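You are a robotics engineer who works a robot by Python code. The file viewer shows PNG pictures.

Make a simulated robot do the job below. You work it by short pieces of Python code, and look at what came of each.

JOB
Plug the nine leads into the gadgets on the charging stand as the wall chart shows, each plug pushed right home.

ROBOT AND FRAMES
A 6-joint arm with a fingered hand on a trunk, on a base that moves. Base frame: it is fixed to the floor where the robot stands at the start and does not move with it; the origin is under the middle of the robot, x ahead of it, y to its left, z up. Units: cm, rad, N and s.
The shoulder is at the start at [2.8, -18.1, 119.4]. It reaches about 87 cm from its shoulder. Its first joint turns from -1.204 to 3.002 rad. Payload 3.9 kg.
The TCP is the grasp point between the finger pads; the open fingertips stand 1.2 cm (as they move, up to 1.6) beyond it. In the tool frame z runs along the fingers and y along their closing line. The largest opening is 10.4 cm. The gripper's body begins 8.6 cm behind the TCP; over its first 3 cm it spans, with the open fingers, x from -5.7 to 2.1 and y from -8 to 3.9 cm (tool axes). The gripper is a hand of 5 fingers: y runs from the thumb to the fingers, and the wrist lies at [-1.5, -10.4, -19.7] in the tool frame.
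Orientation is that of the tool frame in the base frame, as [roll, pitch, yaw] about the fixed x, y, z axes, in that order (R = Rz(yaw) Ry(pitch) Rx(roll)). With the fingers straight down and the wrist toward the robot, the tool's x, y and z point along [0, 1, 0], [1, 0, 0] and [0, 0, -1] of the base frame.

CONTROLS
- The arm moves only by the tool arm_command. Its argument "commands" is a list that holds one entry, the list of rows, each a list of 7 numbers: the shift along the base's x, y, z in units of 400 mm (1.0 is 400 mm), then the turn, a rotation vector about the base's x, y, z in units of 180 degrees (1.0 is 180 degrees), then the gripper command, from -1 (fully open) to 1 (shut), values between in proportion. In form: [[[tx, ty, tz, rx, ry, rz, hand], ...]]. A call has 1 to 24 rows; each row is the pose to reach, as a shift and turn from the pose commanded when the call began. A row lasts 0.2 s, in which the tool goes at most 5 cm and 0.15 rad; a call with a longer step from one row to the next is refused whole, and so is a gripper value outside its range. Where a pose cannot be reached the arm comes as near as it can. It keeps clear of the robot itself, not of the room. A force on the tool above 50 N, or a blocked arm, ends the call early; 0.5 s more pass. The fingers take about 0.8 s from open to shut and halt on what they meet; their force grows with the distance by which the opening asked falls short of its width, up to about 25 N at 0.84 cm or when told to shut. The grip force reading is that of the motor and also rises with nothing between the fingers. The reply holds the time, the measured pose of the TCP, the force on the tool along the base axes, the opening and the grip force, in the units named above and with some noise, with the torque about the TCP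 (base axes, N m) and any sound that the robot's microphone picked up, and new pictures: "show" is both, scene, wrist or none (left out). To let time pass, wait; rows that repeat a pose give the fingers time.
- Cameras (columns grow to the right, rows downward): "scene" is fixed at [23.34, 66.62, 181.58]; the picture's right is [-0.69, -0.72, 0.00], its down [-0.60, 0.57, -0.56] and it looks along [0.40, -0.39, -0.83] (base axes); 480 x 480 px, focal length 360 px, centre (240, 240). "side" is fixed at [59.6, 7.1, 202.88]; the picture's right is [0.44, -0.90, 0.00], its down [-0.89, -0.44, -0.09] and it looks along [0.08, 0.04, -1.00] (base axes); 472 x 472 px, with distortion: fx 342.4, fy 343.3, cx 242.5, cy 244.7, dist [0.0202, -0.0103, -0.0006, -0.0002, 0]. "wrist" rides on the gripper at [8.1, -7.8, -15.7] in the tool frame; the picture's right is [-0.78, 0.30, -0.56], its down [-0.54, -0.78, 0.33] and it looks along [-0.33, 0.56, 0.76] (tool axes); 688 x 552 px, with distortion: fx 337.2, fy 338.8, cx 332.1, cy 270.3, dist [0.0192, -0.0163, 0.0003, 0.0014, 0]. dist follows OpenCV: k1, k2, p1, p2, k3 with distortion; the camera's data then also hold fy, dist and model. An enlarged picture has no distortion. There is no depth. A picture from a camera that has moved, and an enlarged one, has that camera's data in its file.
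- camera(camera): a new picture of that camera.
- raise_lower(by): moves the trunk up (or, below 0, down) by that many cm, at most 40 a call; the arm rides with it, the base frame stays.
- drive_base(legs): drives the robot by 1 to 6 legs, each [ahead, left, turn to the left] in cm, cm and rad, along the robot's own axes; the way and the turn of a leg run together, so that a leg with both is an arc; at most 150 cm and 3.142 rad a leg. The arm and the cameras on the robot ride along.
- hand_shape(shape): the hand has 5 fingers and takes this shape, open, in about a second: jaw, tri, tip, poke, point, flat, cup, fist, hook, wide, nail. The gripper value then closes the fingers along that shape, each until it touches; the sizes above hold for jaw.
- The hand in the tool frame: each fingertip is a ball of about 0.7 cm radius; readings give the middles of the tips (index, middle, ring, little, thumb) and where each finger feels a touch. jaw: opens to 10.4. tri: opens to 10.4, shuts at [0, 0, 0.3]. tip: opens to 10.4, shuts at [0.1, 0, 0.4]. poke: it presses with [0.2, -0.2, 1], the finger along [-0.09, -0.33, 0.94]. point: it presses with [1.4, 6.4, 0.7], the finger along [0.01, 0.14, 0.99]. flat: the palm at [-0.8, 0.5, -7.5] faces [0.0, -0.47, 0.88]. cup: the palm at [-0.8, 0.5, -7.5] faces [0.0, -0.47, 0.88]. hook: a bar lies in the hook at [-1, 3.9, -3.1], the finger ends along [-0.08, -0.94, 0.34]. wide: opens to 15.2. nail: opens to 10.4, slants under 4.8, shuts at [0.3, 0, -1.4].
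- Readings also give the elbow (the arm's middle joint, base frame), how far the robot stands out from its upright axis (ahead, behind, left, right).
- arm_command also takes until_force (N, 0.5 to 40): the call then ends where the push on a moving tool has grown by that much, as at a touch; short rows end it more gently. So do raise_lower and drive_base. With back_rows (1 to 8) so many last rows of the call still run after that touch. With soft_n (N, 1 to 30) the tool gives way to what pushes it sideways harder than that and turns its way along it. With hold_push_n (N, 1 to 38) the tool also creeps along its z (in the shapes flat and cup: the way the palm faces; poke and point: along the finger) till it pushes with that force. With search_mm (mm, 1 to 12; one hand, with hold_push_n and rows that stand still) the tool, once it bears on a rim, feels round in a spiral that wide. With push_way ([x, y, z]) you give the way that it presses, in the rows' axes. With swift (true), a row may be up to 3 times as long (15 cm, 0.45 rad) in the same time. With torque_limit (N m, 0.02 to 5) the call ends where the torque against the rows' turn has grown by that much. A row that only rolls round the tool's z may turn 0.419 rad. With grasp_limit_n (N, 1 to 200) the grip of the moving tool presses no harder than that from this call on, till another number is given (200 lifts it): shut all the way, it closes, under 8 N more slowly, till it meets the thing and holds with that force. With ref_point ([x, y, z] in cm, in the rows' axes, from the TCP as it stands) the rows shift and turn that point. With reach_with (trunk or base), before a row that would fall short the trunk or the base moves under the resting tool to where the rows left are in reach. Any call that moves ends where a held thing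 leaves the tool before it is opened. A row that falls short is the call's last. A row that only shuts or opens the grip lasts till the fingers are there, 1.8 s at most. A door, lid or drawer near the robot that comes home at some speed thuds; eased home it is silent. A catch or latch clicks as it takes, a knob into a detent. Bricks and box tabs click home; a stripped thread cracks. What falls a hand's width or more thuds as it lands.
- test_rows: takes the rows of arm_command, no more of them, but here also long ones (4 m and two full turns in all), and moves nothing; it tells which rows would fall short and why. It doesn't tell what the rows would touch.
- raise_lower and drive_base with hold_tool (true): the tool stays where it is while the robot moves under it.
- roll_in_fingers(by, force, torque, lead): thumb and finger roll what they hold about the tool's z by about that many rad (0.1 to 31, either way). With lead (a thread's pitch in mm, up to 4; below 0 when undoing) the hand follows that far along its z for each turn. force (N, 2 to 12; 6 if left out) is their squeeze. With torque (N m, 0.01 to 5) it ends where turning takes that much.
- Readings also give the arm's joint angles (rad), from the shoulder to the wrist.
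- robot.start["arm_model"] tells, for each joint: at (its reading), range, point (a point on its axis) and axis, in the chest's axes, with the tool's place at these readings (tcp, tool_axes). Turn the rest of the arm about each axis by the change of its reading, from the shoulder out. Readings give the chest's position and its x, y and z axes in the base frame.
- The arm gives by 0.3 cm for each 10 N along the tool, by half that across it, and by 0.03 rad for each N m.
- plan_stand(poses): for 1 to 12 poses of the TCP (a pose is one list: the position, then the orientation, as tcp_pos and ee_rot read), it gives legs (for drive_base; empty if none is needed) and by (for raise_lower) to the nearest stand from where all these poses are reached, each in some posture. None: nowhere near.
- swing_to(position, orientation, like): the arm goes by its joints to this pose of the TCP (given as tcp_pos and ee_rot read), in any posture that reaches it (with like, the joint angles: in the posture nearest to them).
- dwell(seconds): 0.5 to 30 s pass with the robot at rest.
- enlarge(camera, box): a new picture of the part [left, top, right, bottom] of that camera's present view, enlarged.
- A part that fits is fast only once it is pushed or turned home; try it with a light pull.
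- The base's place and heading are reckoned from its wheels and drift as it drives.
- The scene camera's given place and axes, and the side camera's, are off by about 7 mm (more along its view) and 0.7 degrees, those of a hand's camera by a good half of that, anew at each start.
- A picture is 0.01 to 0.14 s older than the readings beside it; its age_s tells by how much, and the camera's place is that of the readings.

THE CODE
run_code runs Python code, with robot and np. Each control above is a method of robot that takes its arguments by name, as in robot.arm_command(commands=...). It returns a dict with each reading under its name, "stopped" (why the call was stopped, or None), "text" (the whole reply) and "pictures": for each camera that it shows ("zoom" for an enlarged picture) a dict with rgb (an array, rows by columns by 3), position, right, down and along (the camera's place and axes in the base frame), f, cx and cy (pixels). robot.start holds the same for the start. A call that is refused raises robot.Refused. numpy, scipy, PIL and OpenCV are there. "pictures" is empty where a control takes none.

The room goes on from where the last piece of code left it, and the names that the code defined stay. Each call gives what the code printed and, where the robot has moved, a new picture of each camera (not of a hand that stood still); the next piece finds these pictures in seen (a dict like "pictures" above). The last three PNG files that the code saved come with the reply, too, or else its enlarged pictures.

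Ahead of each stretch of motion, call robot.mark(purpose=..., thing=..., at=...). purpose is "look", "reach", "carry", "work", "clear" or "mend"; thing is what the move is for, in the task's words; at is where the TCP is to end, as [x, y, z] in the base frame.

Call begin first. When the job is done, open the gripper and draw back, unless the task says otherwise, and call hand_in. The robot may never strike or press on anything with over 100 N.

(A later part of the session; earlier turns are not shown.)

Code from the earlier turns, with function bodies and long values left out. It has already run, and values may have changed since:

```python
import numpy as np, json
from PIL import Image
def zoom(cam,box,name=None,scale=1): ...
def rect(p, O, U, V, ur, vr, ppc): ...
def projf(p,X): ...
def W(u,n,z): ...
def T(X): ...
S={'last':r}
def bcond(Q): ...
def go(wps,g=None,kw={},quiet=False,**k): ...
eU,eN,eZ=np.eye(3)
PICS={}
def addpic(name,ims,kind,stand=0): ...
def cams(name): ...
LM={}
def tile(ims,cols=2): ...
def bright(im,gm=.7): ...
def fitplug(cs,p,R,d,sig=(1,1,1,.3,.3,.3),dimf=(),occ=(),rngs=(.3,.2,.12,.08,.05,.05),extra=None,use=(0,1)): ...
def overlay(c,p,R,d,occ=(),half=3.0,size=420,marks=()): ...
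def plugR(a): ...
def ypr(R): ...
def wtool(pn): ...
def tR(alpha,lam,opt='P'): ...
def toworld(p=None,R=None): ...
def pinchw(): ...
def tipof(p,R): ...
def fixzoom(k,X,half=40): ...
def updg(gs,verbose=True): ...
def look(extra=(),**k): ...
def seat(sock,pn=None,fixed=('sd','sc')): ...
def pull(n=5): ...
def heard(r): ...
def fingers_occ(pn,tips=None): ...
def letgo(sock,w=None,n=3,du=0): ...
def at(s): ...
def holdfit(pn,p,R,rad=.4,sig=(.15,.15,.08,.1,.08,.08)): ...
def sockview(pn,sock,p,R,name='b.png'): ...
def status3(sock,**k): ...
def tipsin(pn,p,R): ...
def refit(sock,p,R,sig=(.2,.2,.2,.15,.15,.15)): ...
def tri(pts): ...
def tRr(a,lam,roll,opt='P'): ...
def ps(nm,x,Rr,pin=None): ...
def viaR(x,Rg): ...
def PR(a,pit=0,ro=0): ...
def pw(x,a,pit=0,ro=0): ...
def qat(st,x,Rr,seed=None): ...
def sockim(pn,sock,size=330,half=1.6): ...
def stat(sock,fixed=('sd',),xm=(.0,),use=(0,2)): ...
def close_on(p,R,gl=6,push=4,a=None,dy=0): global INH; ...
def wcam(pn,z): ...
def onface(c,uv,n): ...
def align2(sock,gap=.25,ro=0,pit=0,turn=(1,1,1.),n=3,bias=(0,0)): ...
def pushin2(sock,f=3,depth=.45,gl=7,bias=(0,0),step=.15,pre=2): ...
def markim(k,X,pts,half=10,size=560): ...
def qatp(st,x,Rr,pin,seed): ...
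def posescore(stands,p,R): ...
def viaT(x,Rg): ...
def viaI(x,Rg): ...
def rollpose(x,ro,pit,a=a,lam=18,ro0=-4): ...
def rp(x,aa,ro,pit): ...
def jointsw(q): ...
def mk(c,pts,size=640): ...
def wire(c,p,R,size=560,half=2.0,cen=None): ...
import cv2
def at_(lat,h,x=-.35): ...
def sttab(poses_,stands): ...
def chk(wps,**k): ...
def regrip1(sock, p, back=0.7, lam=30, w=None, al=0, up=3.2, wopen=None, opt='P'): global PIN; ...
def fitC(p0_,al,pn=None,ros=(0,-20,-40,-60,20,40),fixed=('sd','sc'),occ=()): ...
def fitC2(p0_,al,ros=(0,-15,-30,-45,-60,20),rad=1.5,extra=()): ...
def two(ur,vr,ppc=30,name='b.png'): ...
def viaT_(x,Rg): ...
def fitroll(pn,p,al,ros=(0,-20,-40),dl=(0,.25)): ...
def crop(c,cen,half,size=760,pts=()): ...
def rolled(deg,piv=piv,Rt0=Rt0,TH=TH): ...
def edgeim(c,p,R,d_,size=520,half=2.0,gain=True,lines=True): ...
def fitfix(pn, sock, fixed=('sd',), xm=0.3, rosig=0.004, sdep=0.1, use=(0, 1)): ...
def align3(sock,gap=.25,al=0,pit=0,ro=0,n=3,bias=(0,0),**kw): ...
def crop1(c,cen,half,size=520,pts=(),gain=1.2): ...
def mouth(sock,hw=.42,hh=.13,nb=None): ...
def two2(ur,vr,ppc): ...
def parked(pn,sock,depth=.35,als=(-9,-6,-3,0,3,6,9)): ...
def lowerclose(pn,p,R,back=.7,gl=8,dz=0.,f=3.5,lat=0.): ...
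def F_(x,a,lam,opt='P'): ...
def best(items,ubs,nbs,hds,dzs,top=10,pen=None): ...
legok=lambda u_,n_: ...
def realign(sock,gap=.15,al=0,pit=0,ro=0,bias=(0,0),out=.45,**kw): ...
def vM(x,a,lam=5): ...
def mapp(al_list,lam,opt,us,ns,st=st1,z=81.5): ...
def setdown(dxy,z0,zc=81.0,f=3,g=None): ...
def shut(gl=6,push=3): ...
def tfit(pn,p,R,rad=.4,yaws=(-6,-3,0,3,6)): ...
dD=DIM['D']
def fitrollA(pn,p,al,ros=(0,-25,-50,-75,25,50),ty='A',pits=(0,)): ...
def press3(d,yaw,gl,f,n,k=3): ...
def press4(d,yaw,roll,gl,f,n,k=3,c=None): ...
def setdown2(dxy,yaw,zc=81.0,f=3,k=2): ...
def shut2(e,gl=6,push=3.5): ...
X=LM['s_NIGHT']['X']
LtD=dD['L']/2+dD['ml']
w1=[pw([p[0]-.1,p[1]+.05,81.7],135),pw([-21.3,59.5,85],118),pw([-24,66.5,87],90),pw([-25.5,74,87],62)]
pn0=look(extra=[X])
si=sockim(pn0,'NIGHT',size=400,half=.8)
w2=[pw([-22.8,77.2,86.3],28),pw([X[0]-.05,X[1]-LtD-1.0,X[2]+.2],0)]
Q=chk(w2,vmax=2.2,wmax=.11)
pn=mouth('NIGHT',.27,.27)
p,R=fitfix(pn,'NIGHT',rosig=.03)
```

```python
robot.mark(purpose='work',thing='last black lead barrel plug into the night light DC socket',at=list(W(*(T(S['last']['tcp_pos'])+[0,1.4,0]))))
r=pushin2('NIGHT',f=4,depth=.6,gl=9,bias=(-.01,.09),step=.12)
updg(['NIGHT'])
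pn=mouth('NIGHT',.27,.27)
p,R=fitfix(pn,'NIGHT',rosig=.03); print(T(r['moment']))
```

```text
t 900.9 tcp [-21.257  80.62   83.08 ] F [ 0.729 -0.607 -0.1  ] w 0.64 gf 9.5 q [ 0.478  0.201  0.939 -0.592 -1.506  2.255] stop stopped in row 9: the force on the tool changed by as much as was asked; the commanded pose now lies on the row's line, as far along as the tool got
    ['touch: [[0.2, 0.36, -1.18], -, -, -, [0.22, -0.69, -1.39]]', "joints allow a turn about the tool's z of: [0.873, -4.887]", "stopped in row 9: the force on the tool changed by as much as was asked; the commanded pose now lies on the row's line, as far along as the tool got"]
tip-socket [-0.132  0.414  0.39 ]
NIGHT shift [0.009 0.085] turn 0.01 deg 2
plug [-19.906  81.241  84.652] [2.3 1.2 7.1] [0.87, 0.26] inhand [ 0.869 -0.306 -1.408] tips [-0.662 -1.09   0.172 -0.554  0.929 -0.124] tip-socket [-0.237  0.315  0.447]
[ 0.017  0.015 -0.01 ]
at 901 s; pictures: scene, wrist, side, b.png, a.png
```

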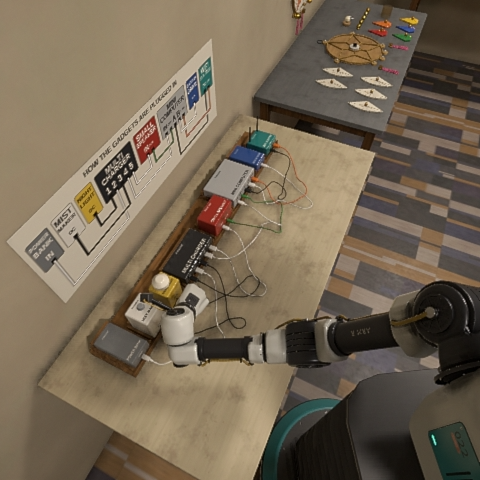

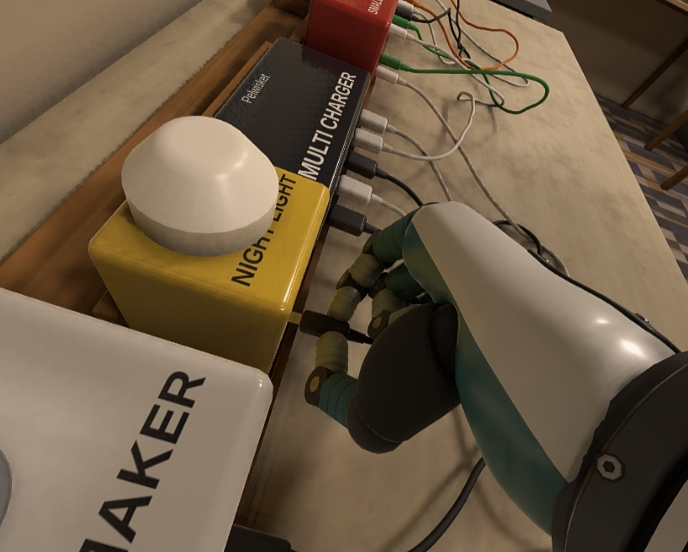

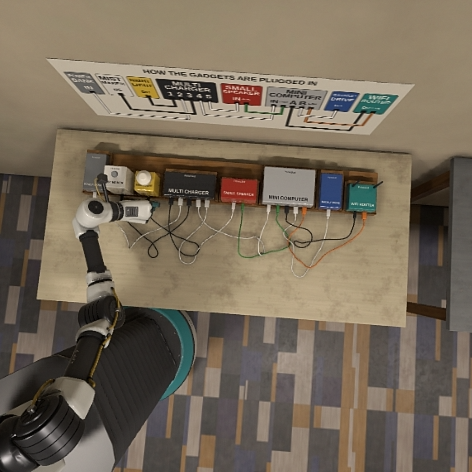

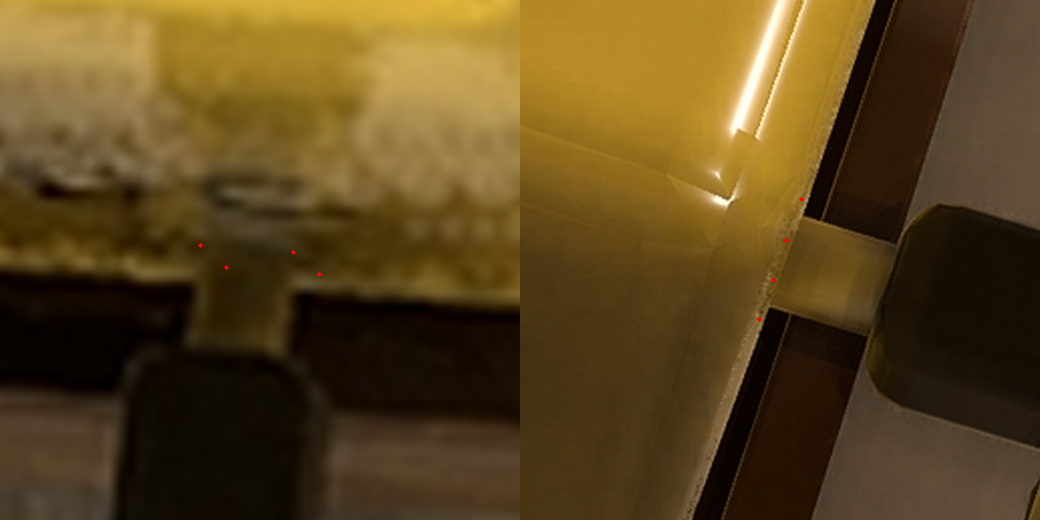

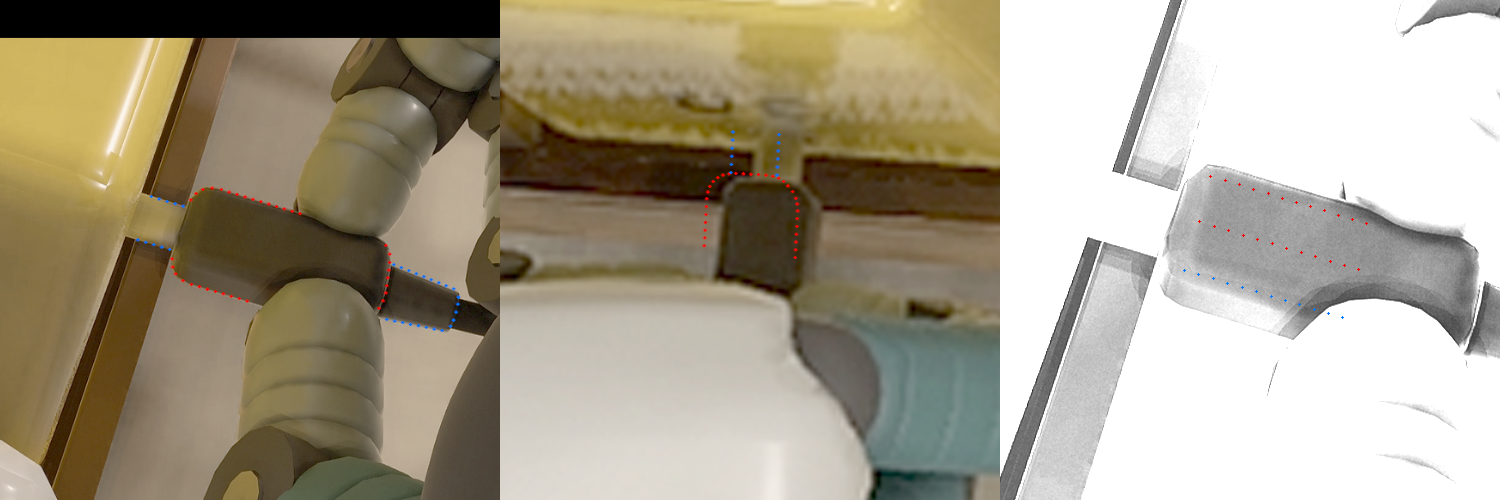

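```python
print(PICS[pn]['jit'],len(PICS[pn]['obs']),wtool(pn)[0])
p,R=parked(pn,'NIGHT',.3)
c=cams(pn)[PICS[pn]['pinch']]; z=fixzoom('sd',p); z['xmin']=-.2
for dz_ in (0,.2):
    p3,R3,_,inf=fitplug([c,z],p+[0,0,dz_],R,dD,sig=(.2,.25,.3,.1,.1,.1),occ=fingers_occ(pn),rngs=(.2,.15,.1,.07,.05),use=(0,1,2)); print(p3,ypr(R3),inf['inl'],tipof(p3,R3)-LM['s_NIGHT']['X'],tipsin(pn,p3,R3))
Image.fromarray(tile([bright(overlay(x_,p3,R3,dD,fingers_occ(pn),size=500,half=3)) for x_ in (c,z)],2)).save('b.png')
```

```text
[-0.059 -0.064  0.081  0.001 -0.     0.001] 6 [-19.545  80.907  83.043]
parked 3.89 [-19.702  81.229  84.252] [1.6 0.3 2.8] [0.58] tip-socket [-0.006  0.305  0.011] tips [-0.629 -0.886  0.468 -0.546  1.152  0.328]
[-19.821  81.221  84.484] [-1.5 -5.3  5.9] [0.66, 0.55] [-0.005  0.288  0.028] [-0.585 -1.04   0.243 -0.61   0.987 -0.008]
[-19.825  81.22   84.486] [-1.7 -5.5  6.4] [0.64, 0.56] [-0.002  0.286  0.023] [-0.581 -1.044  0.25  -0.611  0.982 -0.019]
at 901 s; pictures: a.png, b.png
```

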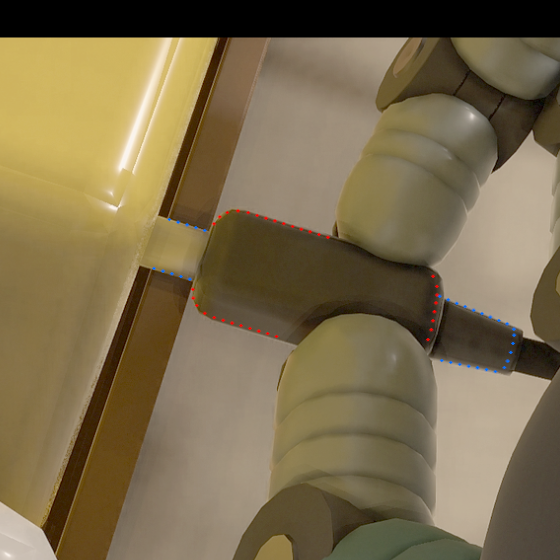

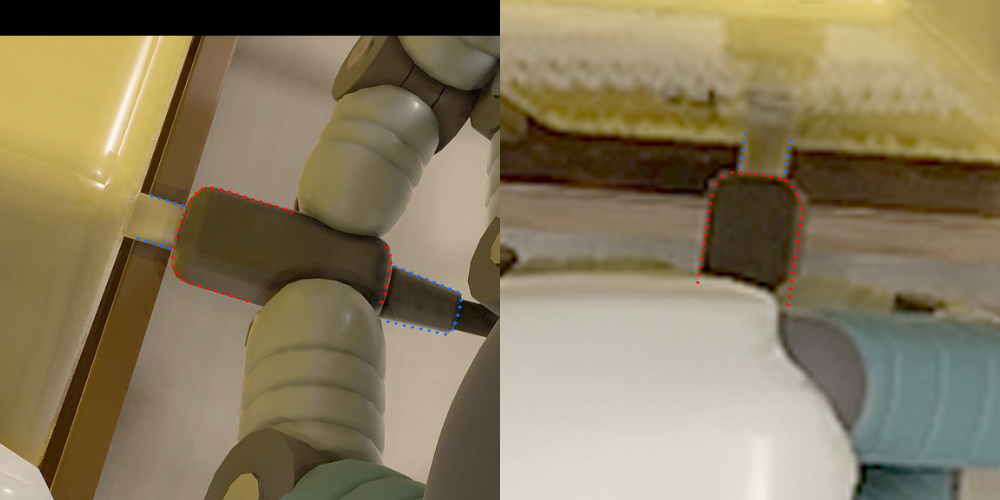

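```python
r=press4((-.03,-.2),0,0,21,15,10,k=2)
pn=mouth('NIGHT',.27,.27)
p,R=parked(pn,'NIGHT',.8 if heard(r) else .5); print(r['touch'])
```

```text
t 903.1 tcp [-21.348  81.515  82.82 ] F [  1.164 -12.692   1.3  ] M [0.096 0.027 0.   ] mean [ 0.983 -9.444  0.41 ] gf 20.6 tips [0.46, 0.8, -1.29] [0.11, -1.14, -1.55] ['heard: snap'] None
parked 3.36 [-19.712  81.794  84.155] [2.9 2.6 1.2] [0.69] tip-socket [-0.065  0.865  0.002] tips [-0.248 -0.894  0.189 -0.433  1.085  0.185]
[[0.19, 0.44, -1.01], None, None, None, [-0.06, -0.68, -1.25]]
at 903 s; pictures: scene, wrist, side, b.png, a.png
```

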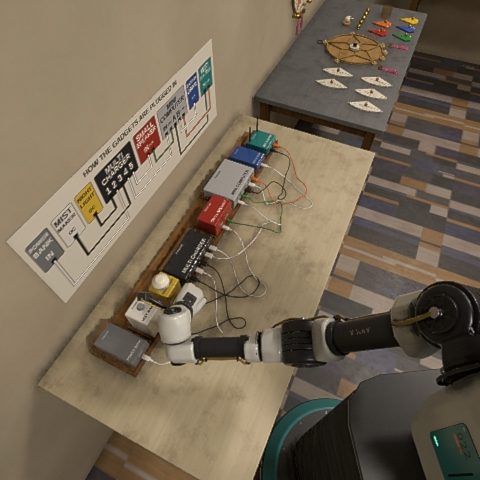

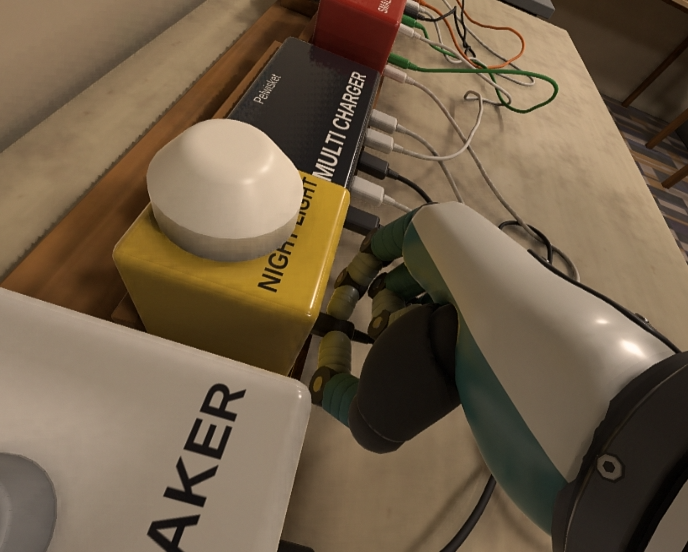

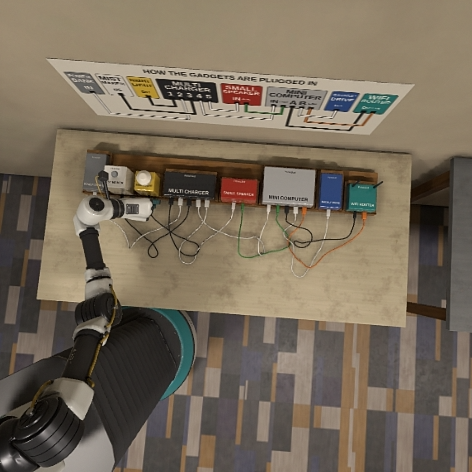

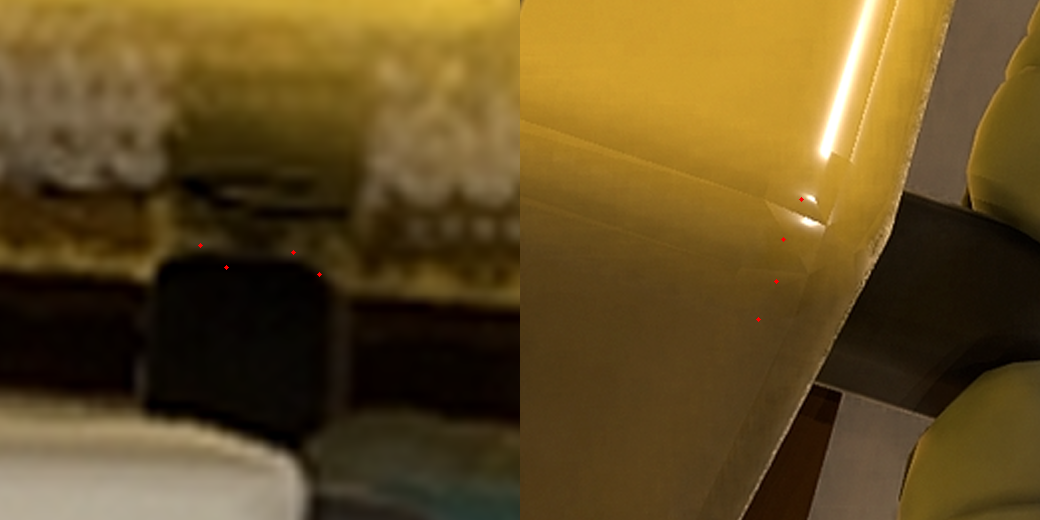

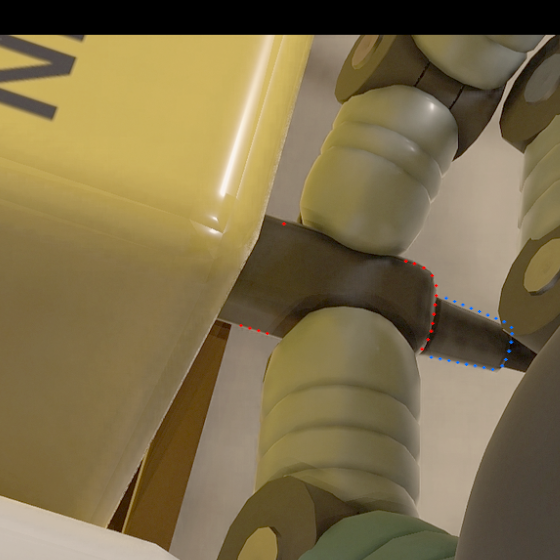

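```python
robot.mark(purpose='work',thing='light pull on the night light DC plug',at=list(S['last']['tcp_pos']))
r=pull()
pn=look(); p,R=parked(pn,'NIGHT',.8,als=(0,3))
x0=pinchw(); _,Rw=toworld()
wps=[viaR(x0+[0,-.6,2.2],Rw),viaR([-19,75,90.5],tR(12,20,'P')),viaR([-15.5,64,95],tR(42,20,'P'))]
Q=chk(wps,vmax=3.5)
```

```text
t 904.7 tcp [-21.435  81.098  82.92 ] F [0.155 3.697 0.6  ] w 0.55 gf 9.0 q [ 0.49   0.201  0.915 -0.592 -1.491  2.264] stop None
    ['mean force: [-0.22, -0.4, 0.15]', 'touch: [[0.18, 0.42, -1.17], -, -, -, [0.36, -0.7, -1.23]]', "joints allow a turn about the tool's z of: [0.873, -4.363]"]
w312 n 6 jit [ 0.044  0.144 -0.041 -0.002  0.002 -0.006] tool [-19.554  81.47   82.799]
parked 3.56 [-19.765  81.734  84.135] [-0.8  3.2  1.7] [0.73] tip-socket [0.025 0.806 0.009] tips [-0.565 -1.051  0.312 -0.418  1.223  0.335]
rows 8 err 0.0000 margin 0.25 min|j6| 1.46 maxstep 0.27 end [-0.527  0.801  2.261 -0.048 -1.459  2.004]
cond [-0.29 -0.33 -0.4  -0.44 -0.4  -0.34 -0.26 -0.18 -0.12] q2min 0.20 body 0.34
every row is in reach
fingertips at the last pose, as now bent (base frame): [[54.1, 38.5, 94.7], [51.9, 36.6, 98.6], [51.0, 34.9, 98.6], [50.4, 33.9, 98.7], [52.1, 39.4, 94.9]]
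at 905 s; pictures: scene, wrist, side, a.png
```

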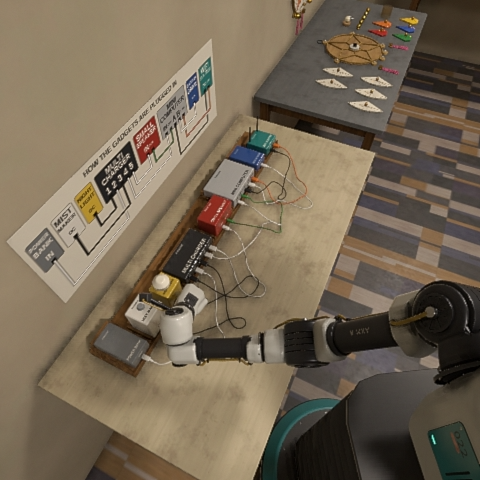

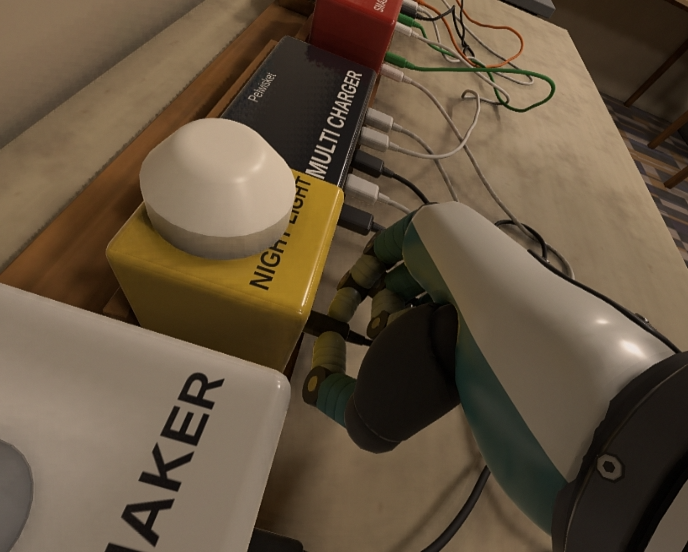

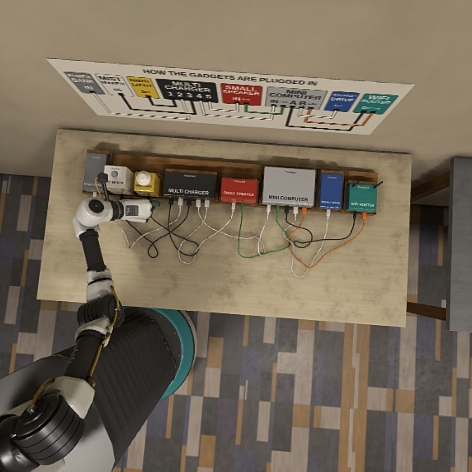

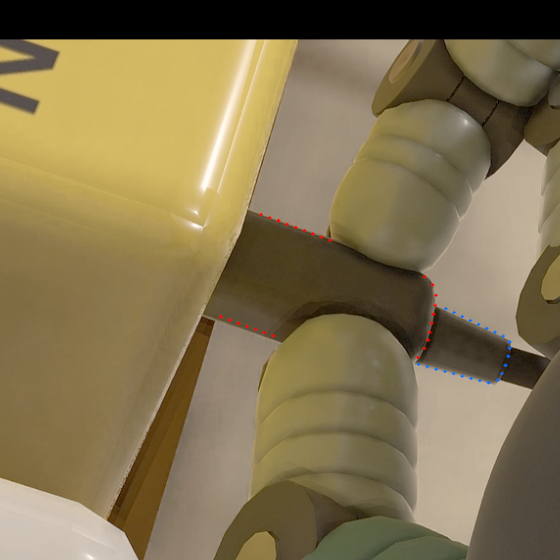

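```python
robot.mark(purpose='clear',thing='night light DC plug',at=list(wps[-1][0]))
letgo('NIGHT',w=1.7)
r=go(wps,-1.0,gwin=(.35,1),vmax=3.5)
updg(['PB','MIST','NIGHT','CH','SP','PC','DR','RO'])
order=['PB','MIST','NIGHT','C1','C2','C3','C4','C5','SIN','AUX','PIN','OUT','PA','PBB','PLAN','DATA','RDC','RLAN']
A_=[];B_=[]
for s_ in order:
    ims=seat(s_)
    for im in ims: cv2.putText(im,s_,(5,22),0,.7,(255,255,0),2)
    A_.append(ims[0]); B_.append(ims[1])
Image.fromarray(tile(A_,6)).save('a.png'); Image.fromarray(tile(B_,6)).save('b.png')
```

```text
centre by [0.037 0.    0.   ]
t 908.7 tcp [-16.584  64.046  93.81 ] F [-0.575 -0.098 -0.5  ] w 9.88 gf 0.1 q [-0.529  0.824  2.279 -0.037 -1.482  2.023] stop None
    ["joints allow a turn about the tool's z of: [0.698, -0.175]"]
PB shift [-0.025 -0.049] turn -0.38 deg 3
MIST shift [-0.059 -0.109] turn 0.03 deg 3
NIGHT shift [-0.058 -0.114] turn 0.02 deg 2
CH shift [-0.082 -0.032] turn 0.20 deg 4
SP shift [ 0.095 -0.095] turn 0.06 deg 3
PC shift [0.018 0.098] turn 0.05 deg 4
DR shift [-0.087 -0.106] turn -0.01 deg 3
RO shift [ 0.087 -0.091] turn -0.06 deg 3
PB gap 0.03 off [-0.007  0.079] [-0.9 -0.9  0.3] [0.74, 0.76]
MIST gap 0.00 off [-0.057  0.005] [ 1.  -3.1  0.2] [0.64, 0.45]
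NIGHT gap -0.06 off [-0.051 -0.055] [-0.2  0.   0. ] [0.61, 0.4]
C1 gap 0.06 off [-0.091  0.049] [-2.7 -2.3 -0.3] [0.61, 0.5]
C2 gap 0.07 off [ 0.025 -0.08 ] [ 0.7  3.5 -0.4] [0.71, 0.75]
C3 gap 0.03 off [ 0.015 -0.108] [-0.6  1.2 -0. ] [0.34, 0.56]
C4 gap 0.05 off [ 0.164 -0.032] [ 4.5  1.8 -0.5] [0.75, 0.65]
C5 gap 0.02 off [ 0.047 -0.037] [ 0.4  0.1 -0.4] [0.73, 0.74]
SIN gap -0.02 off [-0.047 -0.015] [-2.1  0.2 -0.1] [0.79, 0.72]
AUX gap 0.02 off [ 0.035 -0.012] [-0.6 -2.5 -0.4] [0.81, 0.65]
PIN gap 0.15 off [-0.023 -0.054] [-1.6 -0.2 -0.8] [0.7, 0.6]
OUT gap 0.05 off [ 0.063 -0.024] [-0.4 -2.3  0.4] [0.63, 0.73]
PA gap 0.15 off [0.076 0.015] [ 0.3 -3.   0. ] [0.53, 0.59]
PBB gap 0.13 off [ 0.082 -0.028] [ 1.3 -3.2 -1.3] [0.72, 0.61]
PLAN gap 0.10 off [-0.18  -0.003] [ 0.4 -0.1  0.1] [0.35, 0.45]
DATA gap -0.01 off [-0.007 -0.042] [-1.6 -0.3 -1.1] [0.84, 0.81]
RDC gap -0.02 off [-0.033 -0.02 ] [-2.  -1.9 -0.5] [0.44, 0.46]
RLAN gap 0.09 off [-0.003 -0.022] [ 0.8 -1.1  0.3] [0.18, 0.52]
at 909 s; pictures: scene, wrist, side, a.png, b.png
```

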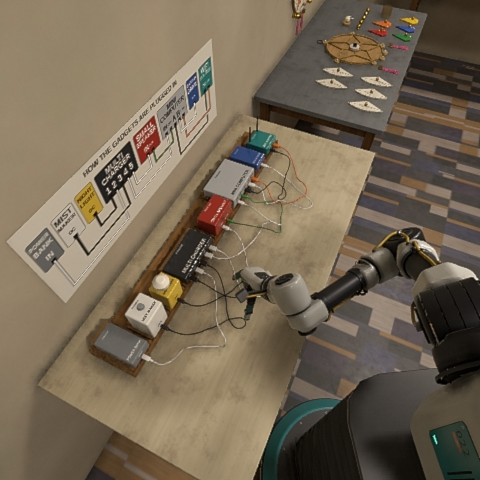

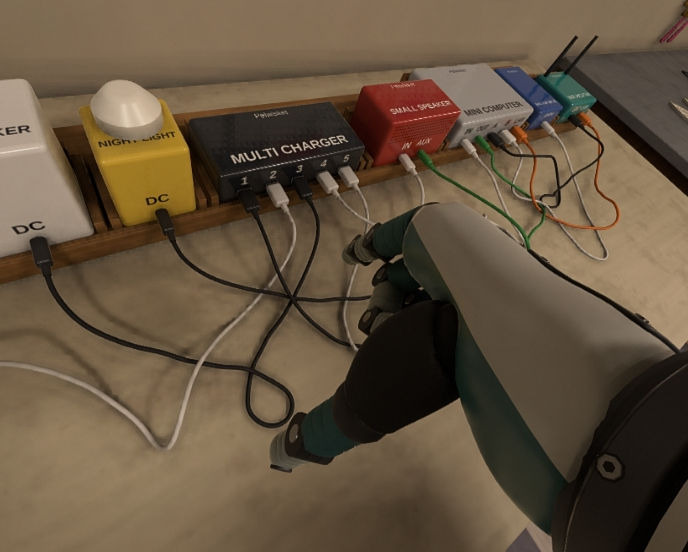

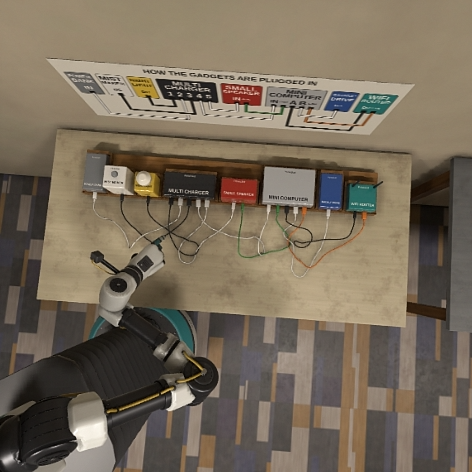

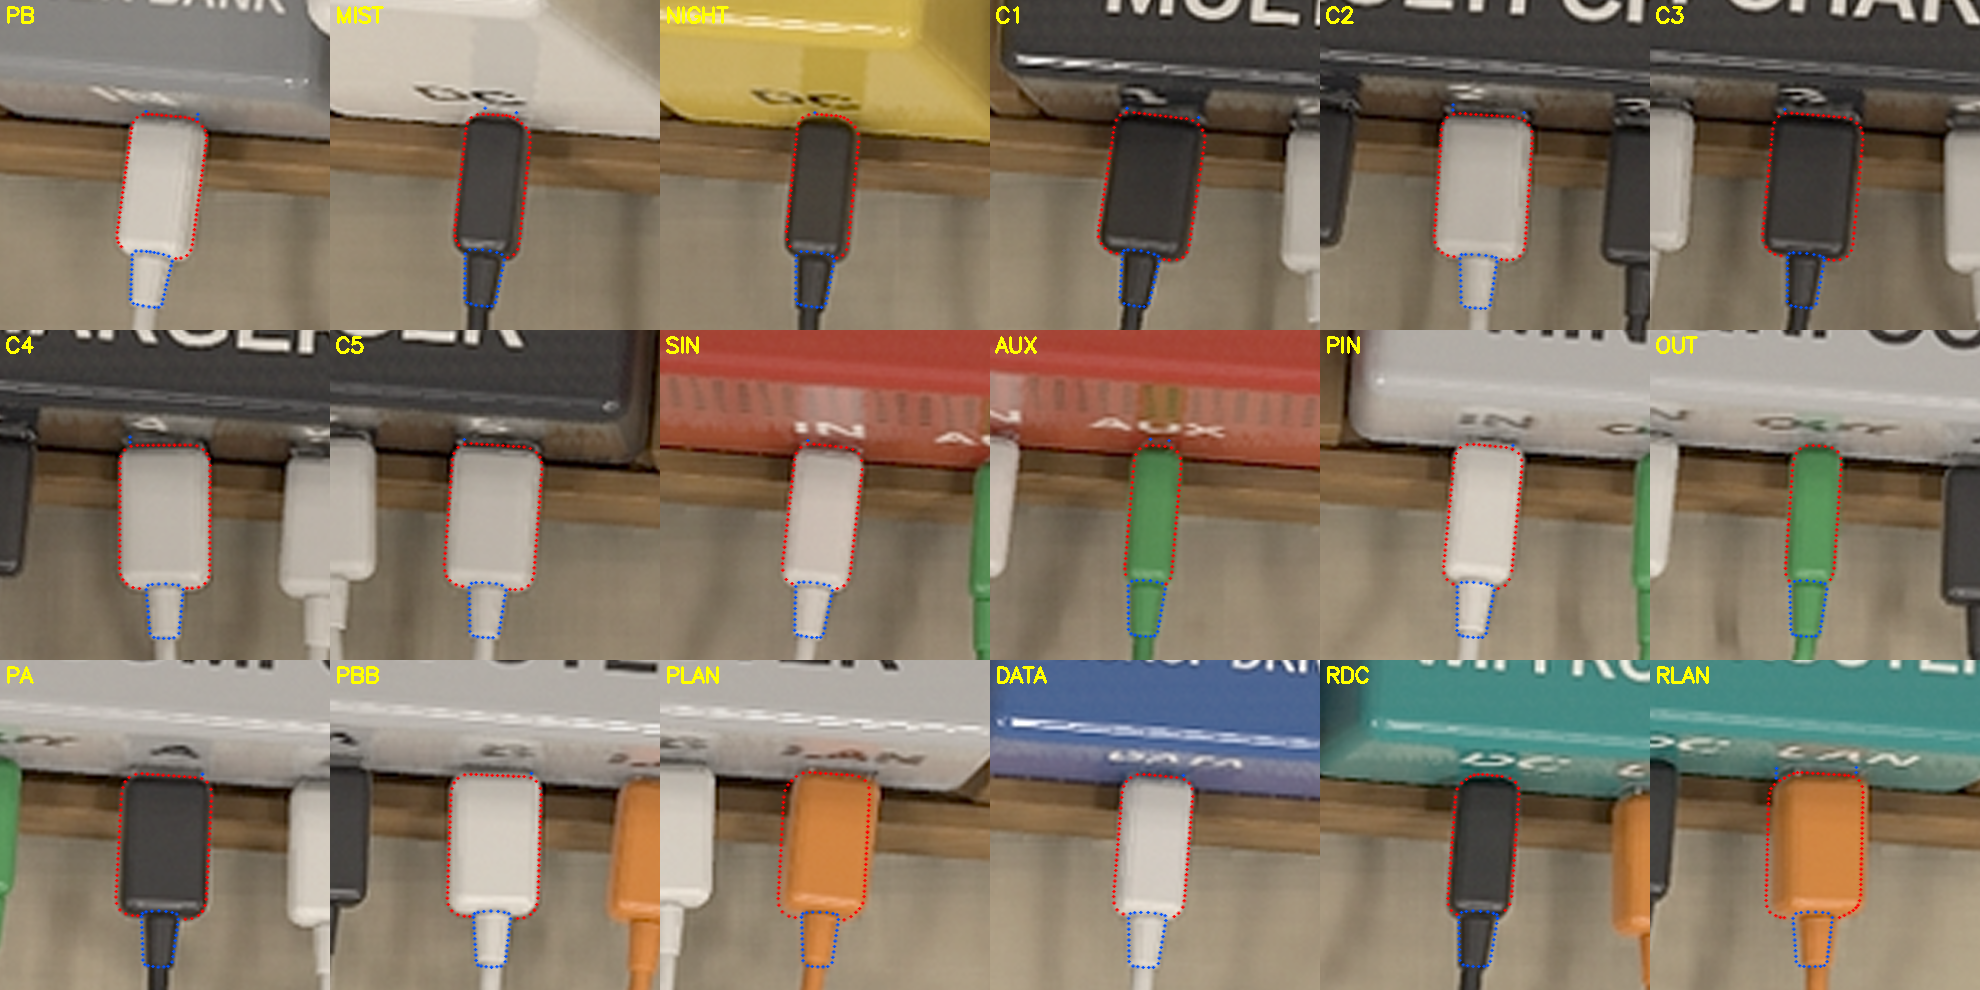

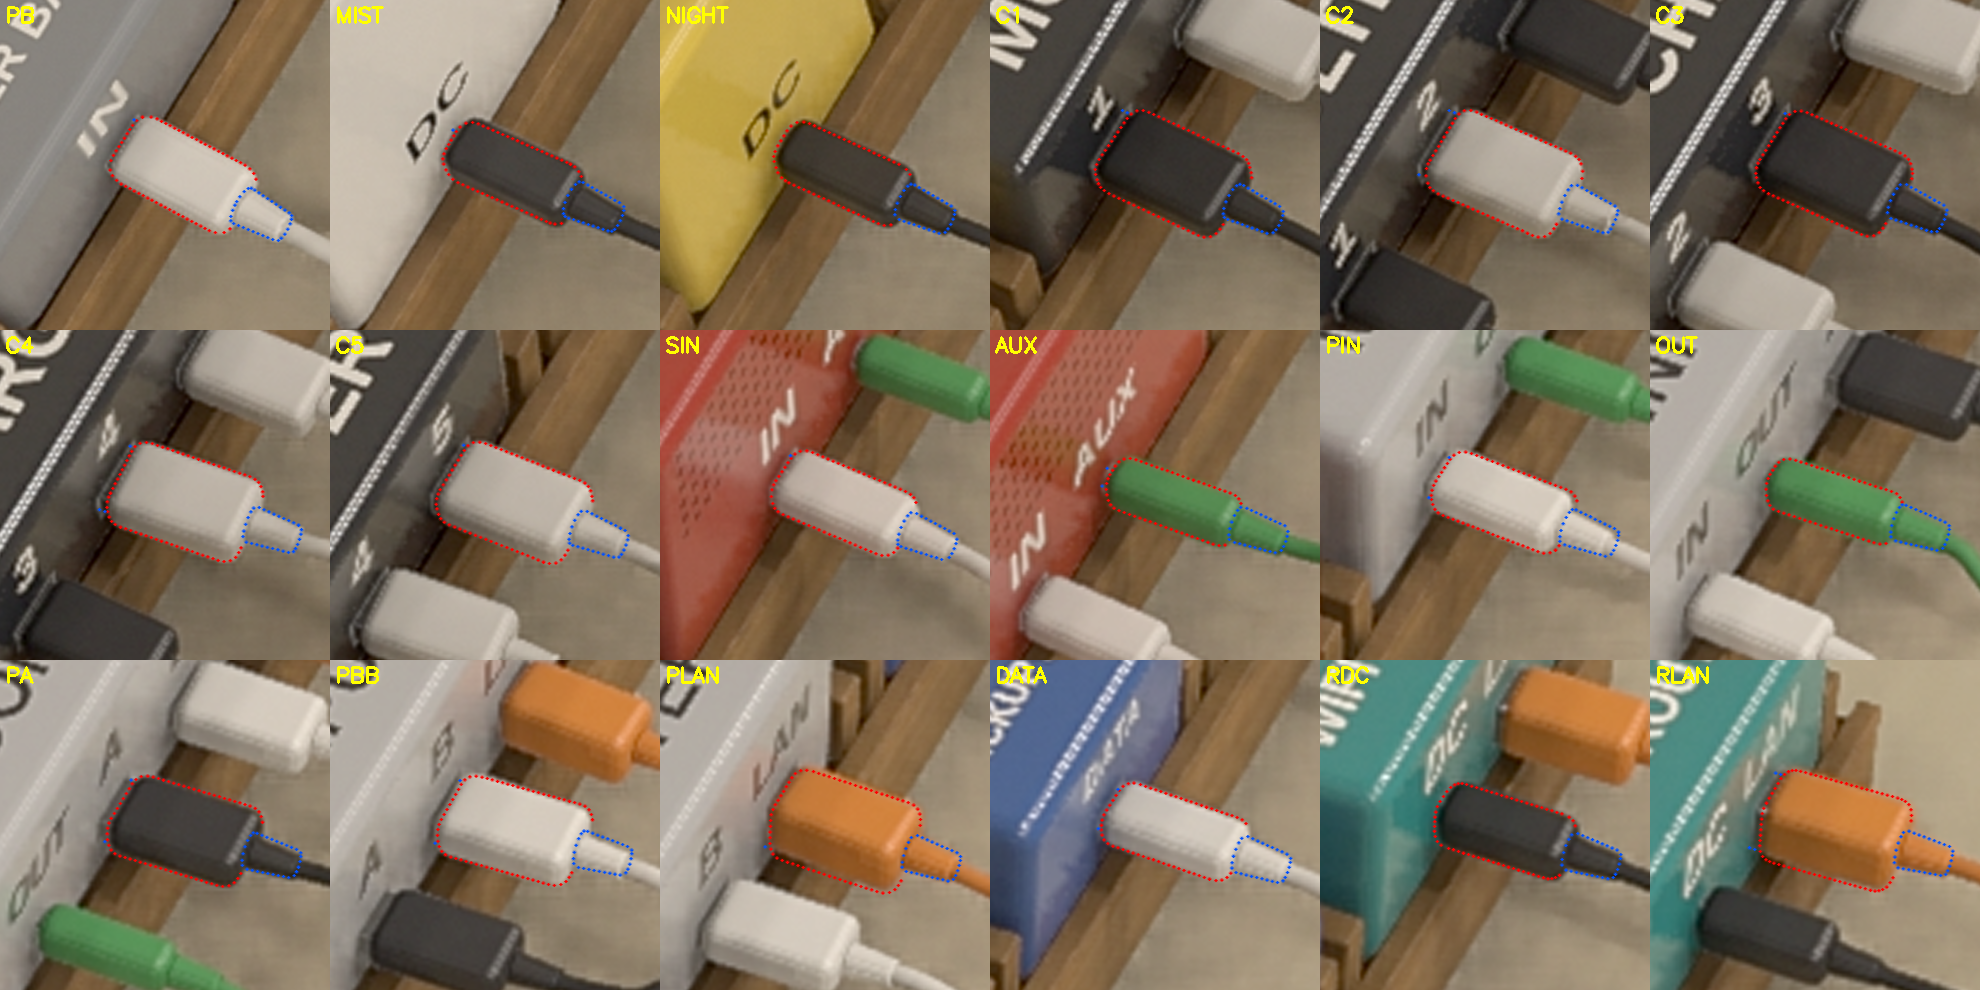

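```python
pn=look(extra=[LM['s_'+k]['X']-eN*.8 for k in ('SIN','PIN','PA','DATA','C4')],maxz=4)
c0=cams(pn)[0]; ims=[]
for k in ('C4','SIN','PIN','PA','PBB','DATA'):
    uv=projf(c0,LM['s_'+k]['X']-eN*.8)[0]; l,t=int(uv[0]-30),int(uv[1]-24)
    z=zoom('wrist',[l,t,l+60,t+48]); im=bright(z['rgb']).copy(); cv2.putText(im,k,(5,28),0,1,(255,255,0),2); ims.append(im[:548,:684])
Image.fromarray(tile(ims,3)).save('a.png')
for k in ('SIN','AUX','PIN','OUT','PA','PBB','PLAN','DATA','C4','C5'): seat(k,pn)
print({k:LM['s_'+k]['X'][1].round(2) for k in order})
```

```text
w313 n 37 jit [-0.04  -0.016 -0.098 -0.001 -0.    -0.   ] tool [-15.462  64.191  93.733]
SIN gap -0.03 off [-0.049 -0.03 ] [-2.2  2.   0.7] [0.78, 0.69, 0.69]
AUX gap 0.01 off [ 0.036 -0.004] [ 0.1  0.2 -0.1] [0.77, 0.77, 0.66]
PIN gap 0.03 off [-0.011 -0.065] [-2.4  1.3  0.8] [0.77, 0.67, 0.8]
OUT gap 0.04 off [ 0.069 -0.024] [ 0.1  0.2 -0.4] [0.77, 0.82, 0.69]
PA gap 0.16 off [ 0.08  -0.018] [ 0.7 -0.5 -0.4] [0.5, 0.5, 0.61]
PBB gap 0.06 off [ 0.082 -0.026] [ 2.   1.2 -2. ] [0.68, 0.63, 0.72]
PLAN gap 0.06 off [-0.018  0.013] [-5.2 -0.3  1.9] [0.6, 0.57, 0.42]
DATA gap -0.03 off [-0.003 -0.051] [-0.9  1.7  0.3] [0.76, 0.77, 0.71]
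C4 gap 0.05 off [ 0.164 -0.06 ] [ 4.5  2.5 -0.8] [0.75, 0.69, 0.82]
C5 gap 0.03 off [ 0.05  -0.051] [ 0.   1.3 -0.8] [0.66, 0.75, 0.89]
{'PB': np.float64(82.99), 'MIST': np.float64(82.93), 'NIGHT': np.float64(82.93), 'C1': np.float64(82.99), 'C2': np.float64(83.0), 'C3': np.float64(83.01), 'C4': np.float64(83.02), 'C5': np.float64(83.03), 'SIN': np.float64(82.94), 'AUX': np.float64(82.95), 'PIN': np.float64(83.14), 'OUT': np.float64(83.14), 'PA': np.float64(83.14), 'PBB': np.float64(83.15), 'PLAN': np.float64(83.15), 'DATA': np.float64(82.94), 'RDC': np.float64(82.97), 'RLAN': np.float64(82.97)}
at 909 s; pictures: none, as the robot has not moved
```

```python
ims=[]
for k in ('C3','PA'):
    X=LM['s_'+k]['X']-eN*.9
    uv=projf(c0,X)[0]; l,t=int(uv[0]-28),int(uv[1]-22)
    z=zoom('wrist',[l,t,l+56,t+44]); ims.append(cv2.resize(bright(z['rgb']),(600,472)))
    for k_ in ('sd','sc'):
        ims.append(cv2.resize(bright(fixzoom(k_,X,14)['rgb']),(600,600))[64:536])
Image.fromarray(tile(ims,3)).save('c.png')
Image.fromarray(tile(seat('PA',pn),3)).save('b.png')
```

```text
PA gap 0.15 off [ 0.082 -0.02 ] [ 0.6 -0.6 -0.4] [0.5, 0.52, 0.61]
at 909 s; pictures: c.png, b.png
```

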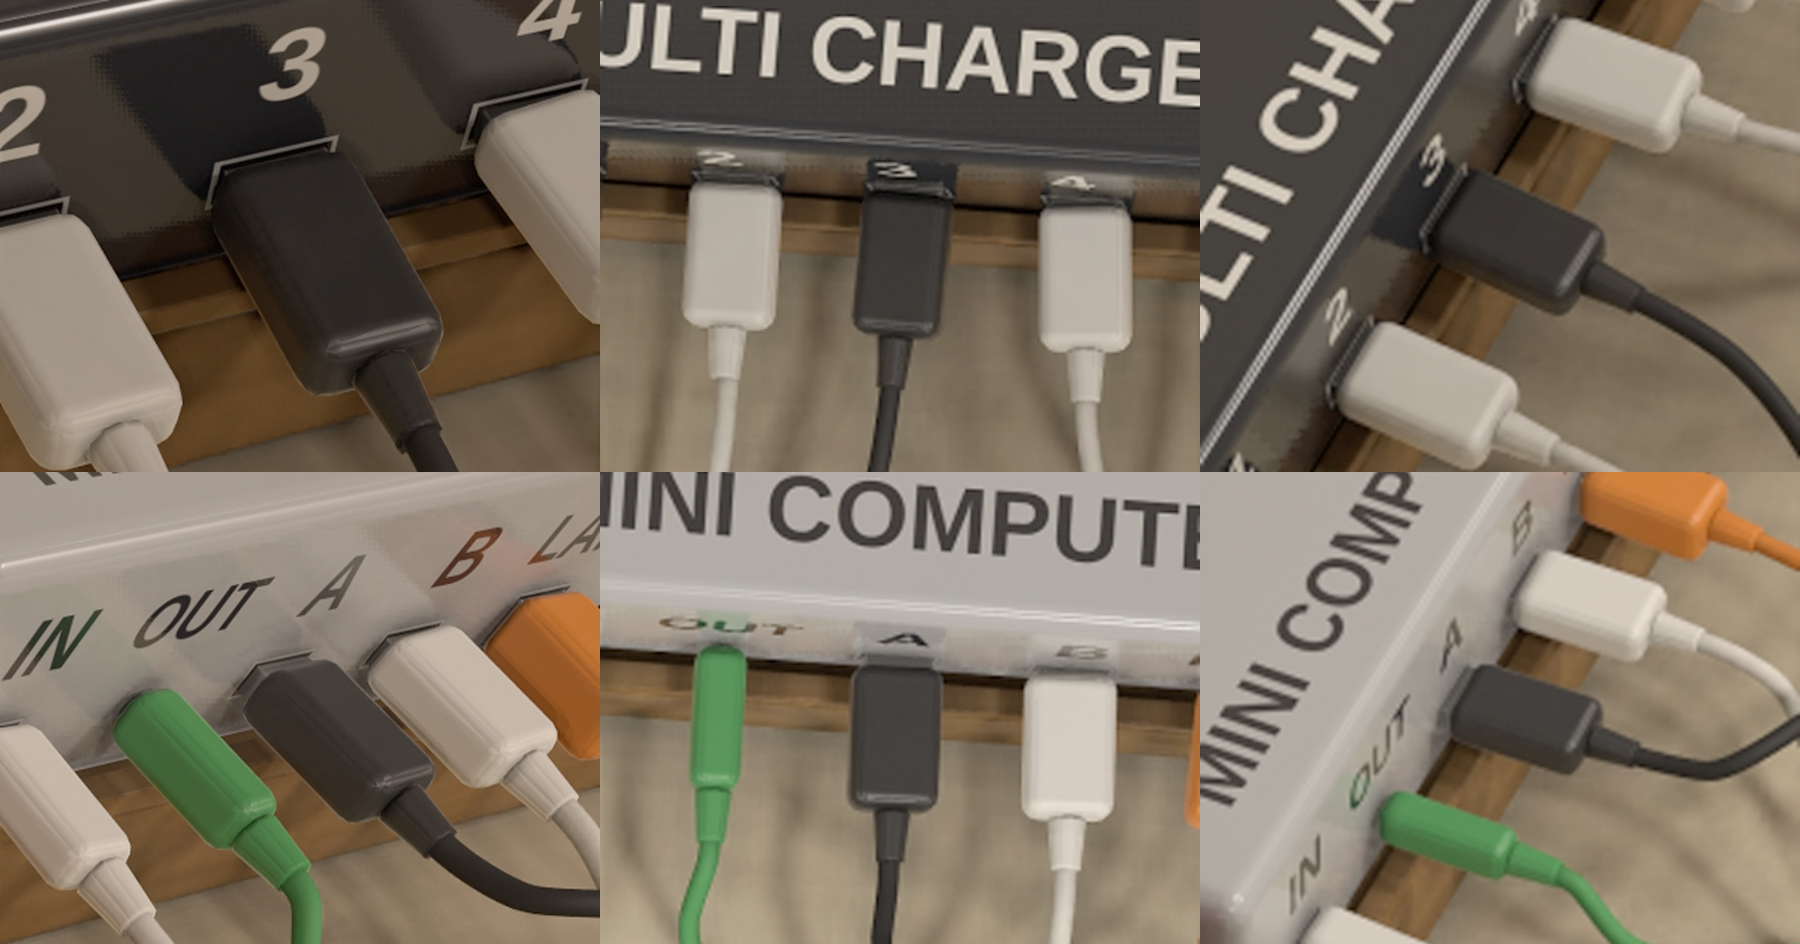

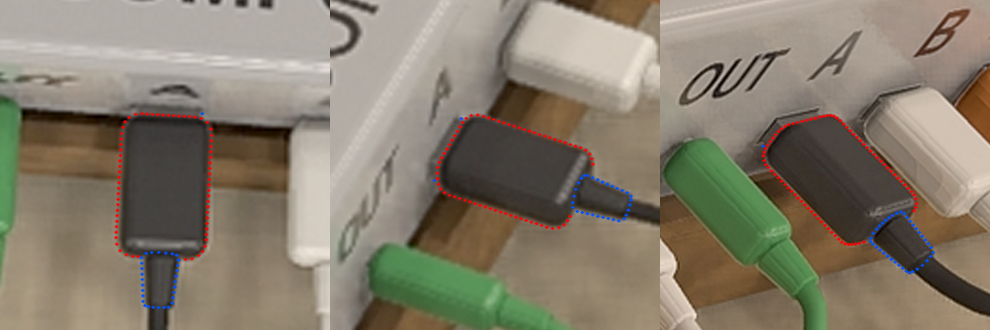

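```python
def wz(X,w=112):
    uv=projf(c0,X)[0]; h=int(w*552/688); l,t=int(np.clip(uv[0]-w/2,0,688-w)),int(np.clip(uv[1]-h/2,0,552-h))
    addpic('tmpw',[PICS[pn]['ims'][0],zoom('wrist',[l,t,l+w,t+h])],'wrist',S['stand']); PICS['tmpw']['jit']=PICS[pn]['jit'].copy(); PICS['tmpw']['rd']=PICS[pn]['rd']; c=cams('tmpw')[1]; del PICS['tmpw']; return c
rows=[[],[],[]]
for k in ('C1','C2','C3','C4','C5','PA','PBB'):
    X=LM['s_'+k]['X']; ur=(X[0]-1.3,X[0]+1.3); vr=(X[1]+.7,X[1]-4.3); ppc=100
    for j,c in enumerate((wz(X-eN*1.5,60),fixzoom('sd',X-eN*1.5,14),fixzoom('sc',X-eN*1.5,14))):
        im=bright(rect(c,[0,0,X[2]+.36],eU,eN,ur,vr,ppc)).copy()
        for d_ in (0,2.6,3.6):
            y=int((.7+d_)*ppc); im[y,:25]=(0,255,0); im[y,-25:]=(0,255,0)
        cv2.putText(im,k,(5,22),0,.7,(255,255,0),2); rows[j].append(im)
Image.fromarray(tile(rows[0]+rows[1],7)).save('a.png'); Image.fromarray(tile(rows[2],7)).save('b.png')
```

```text
at 909 s; pictures: a.png, b.png
```

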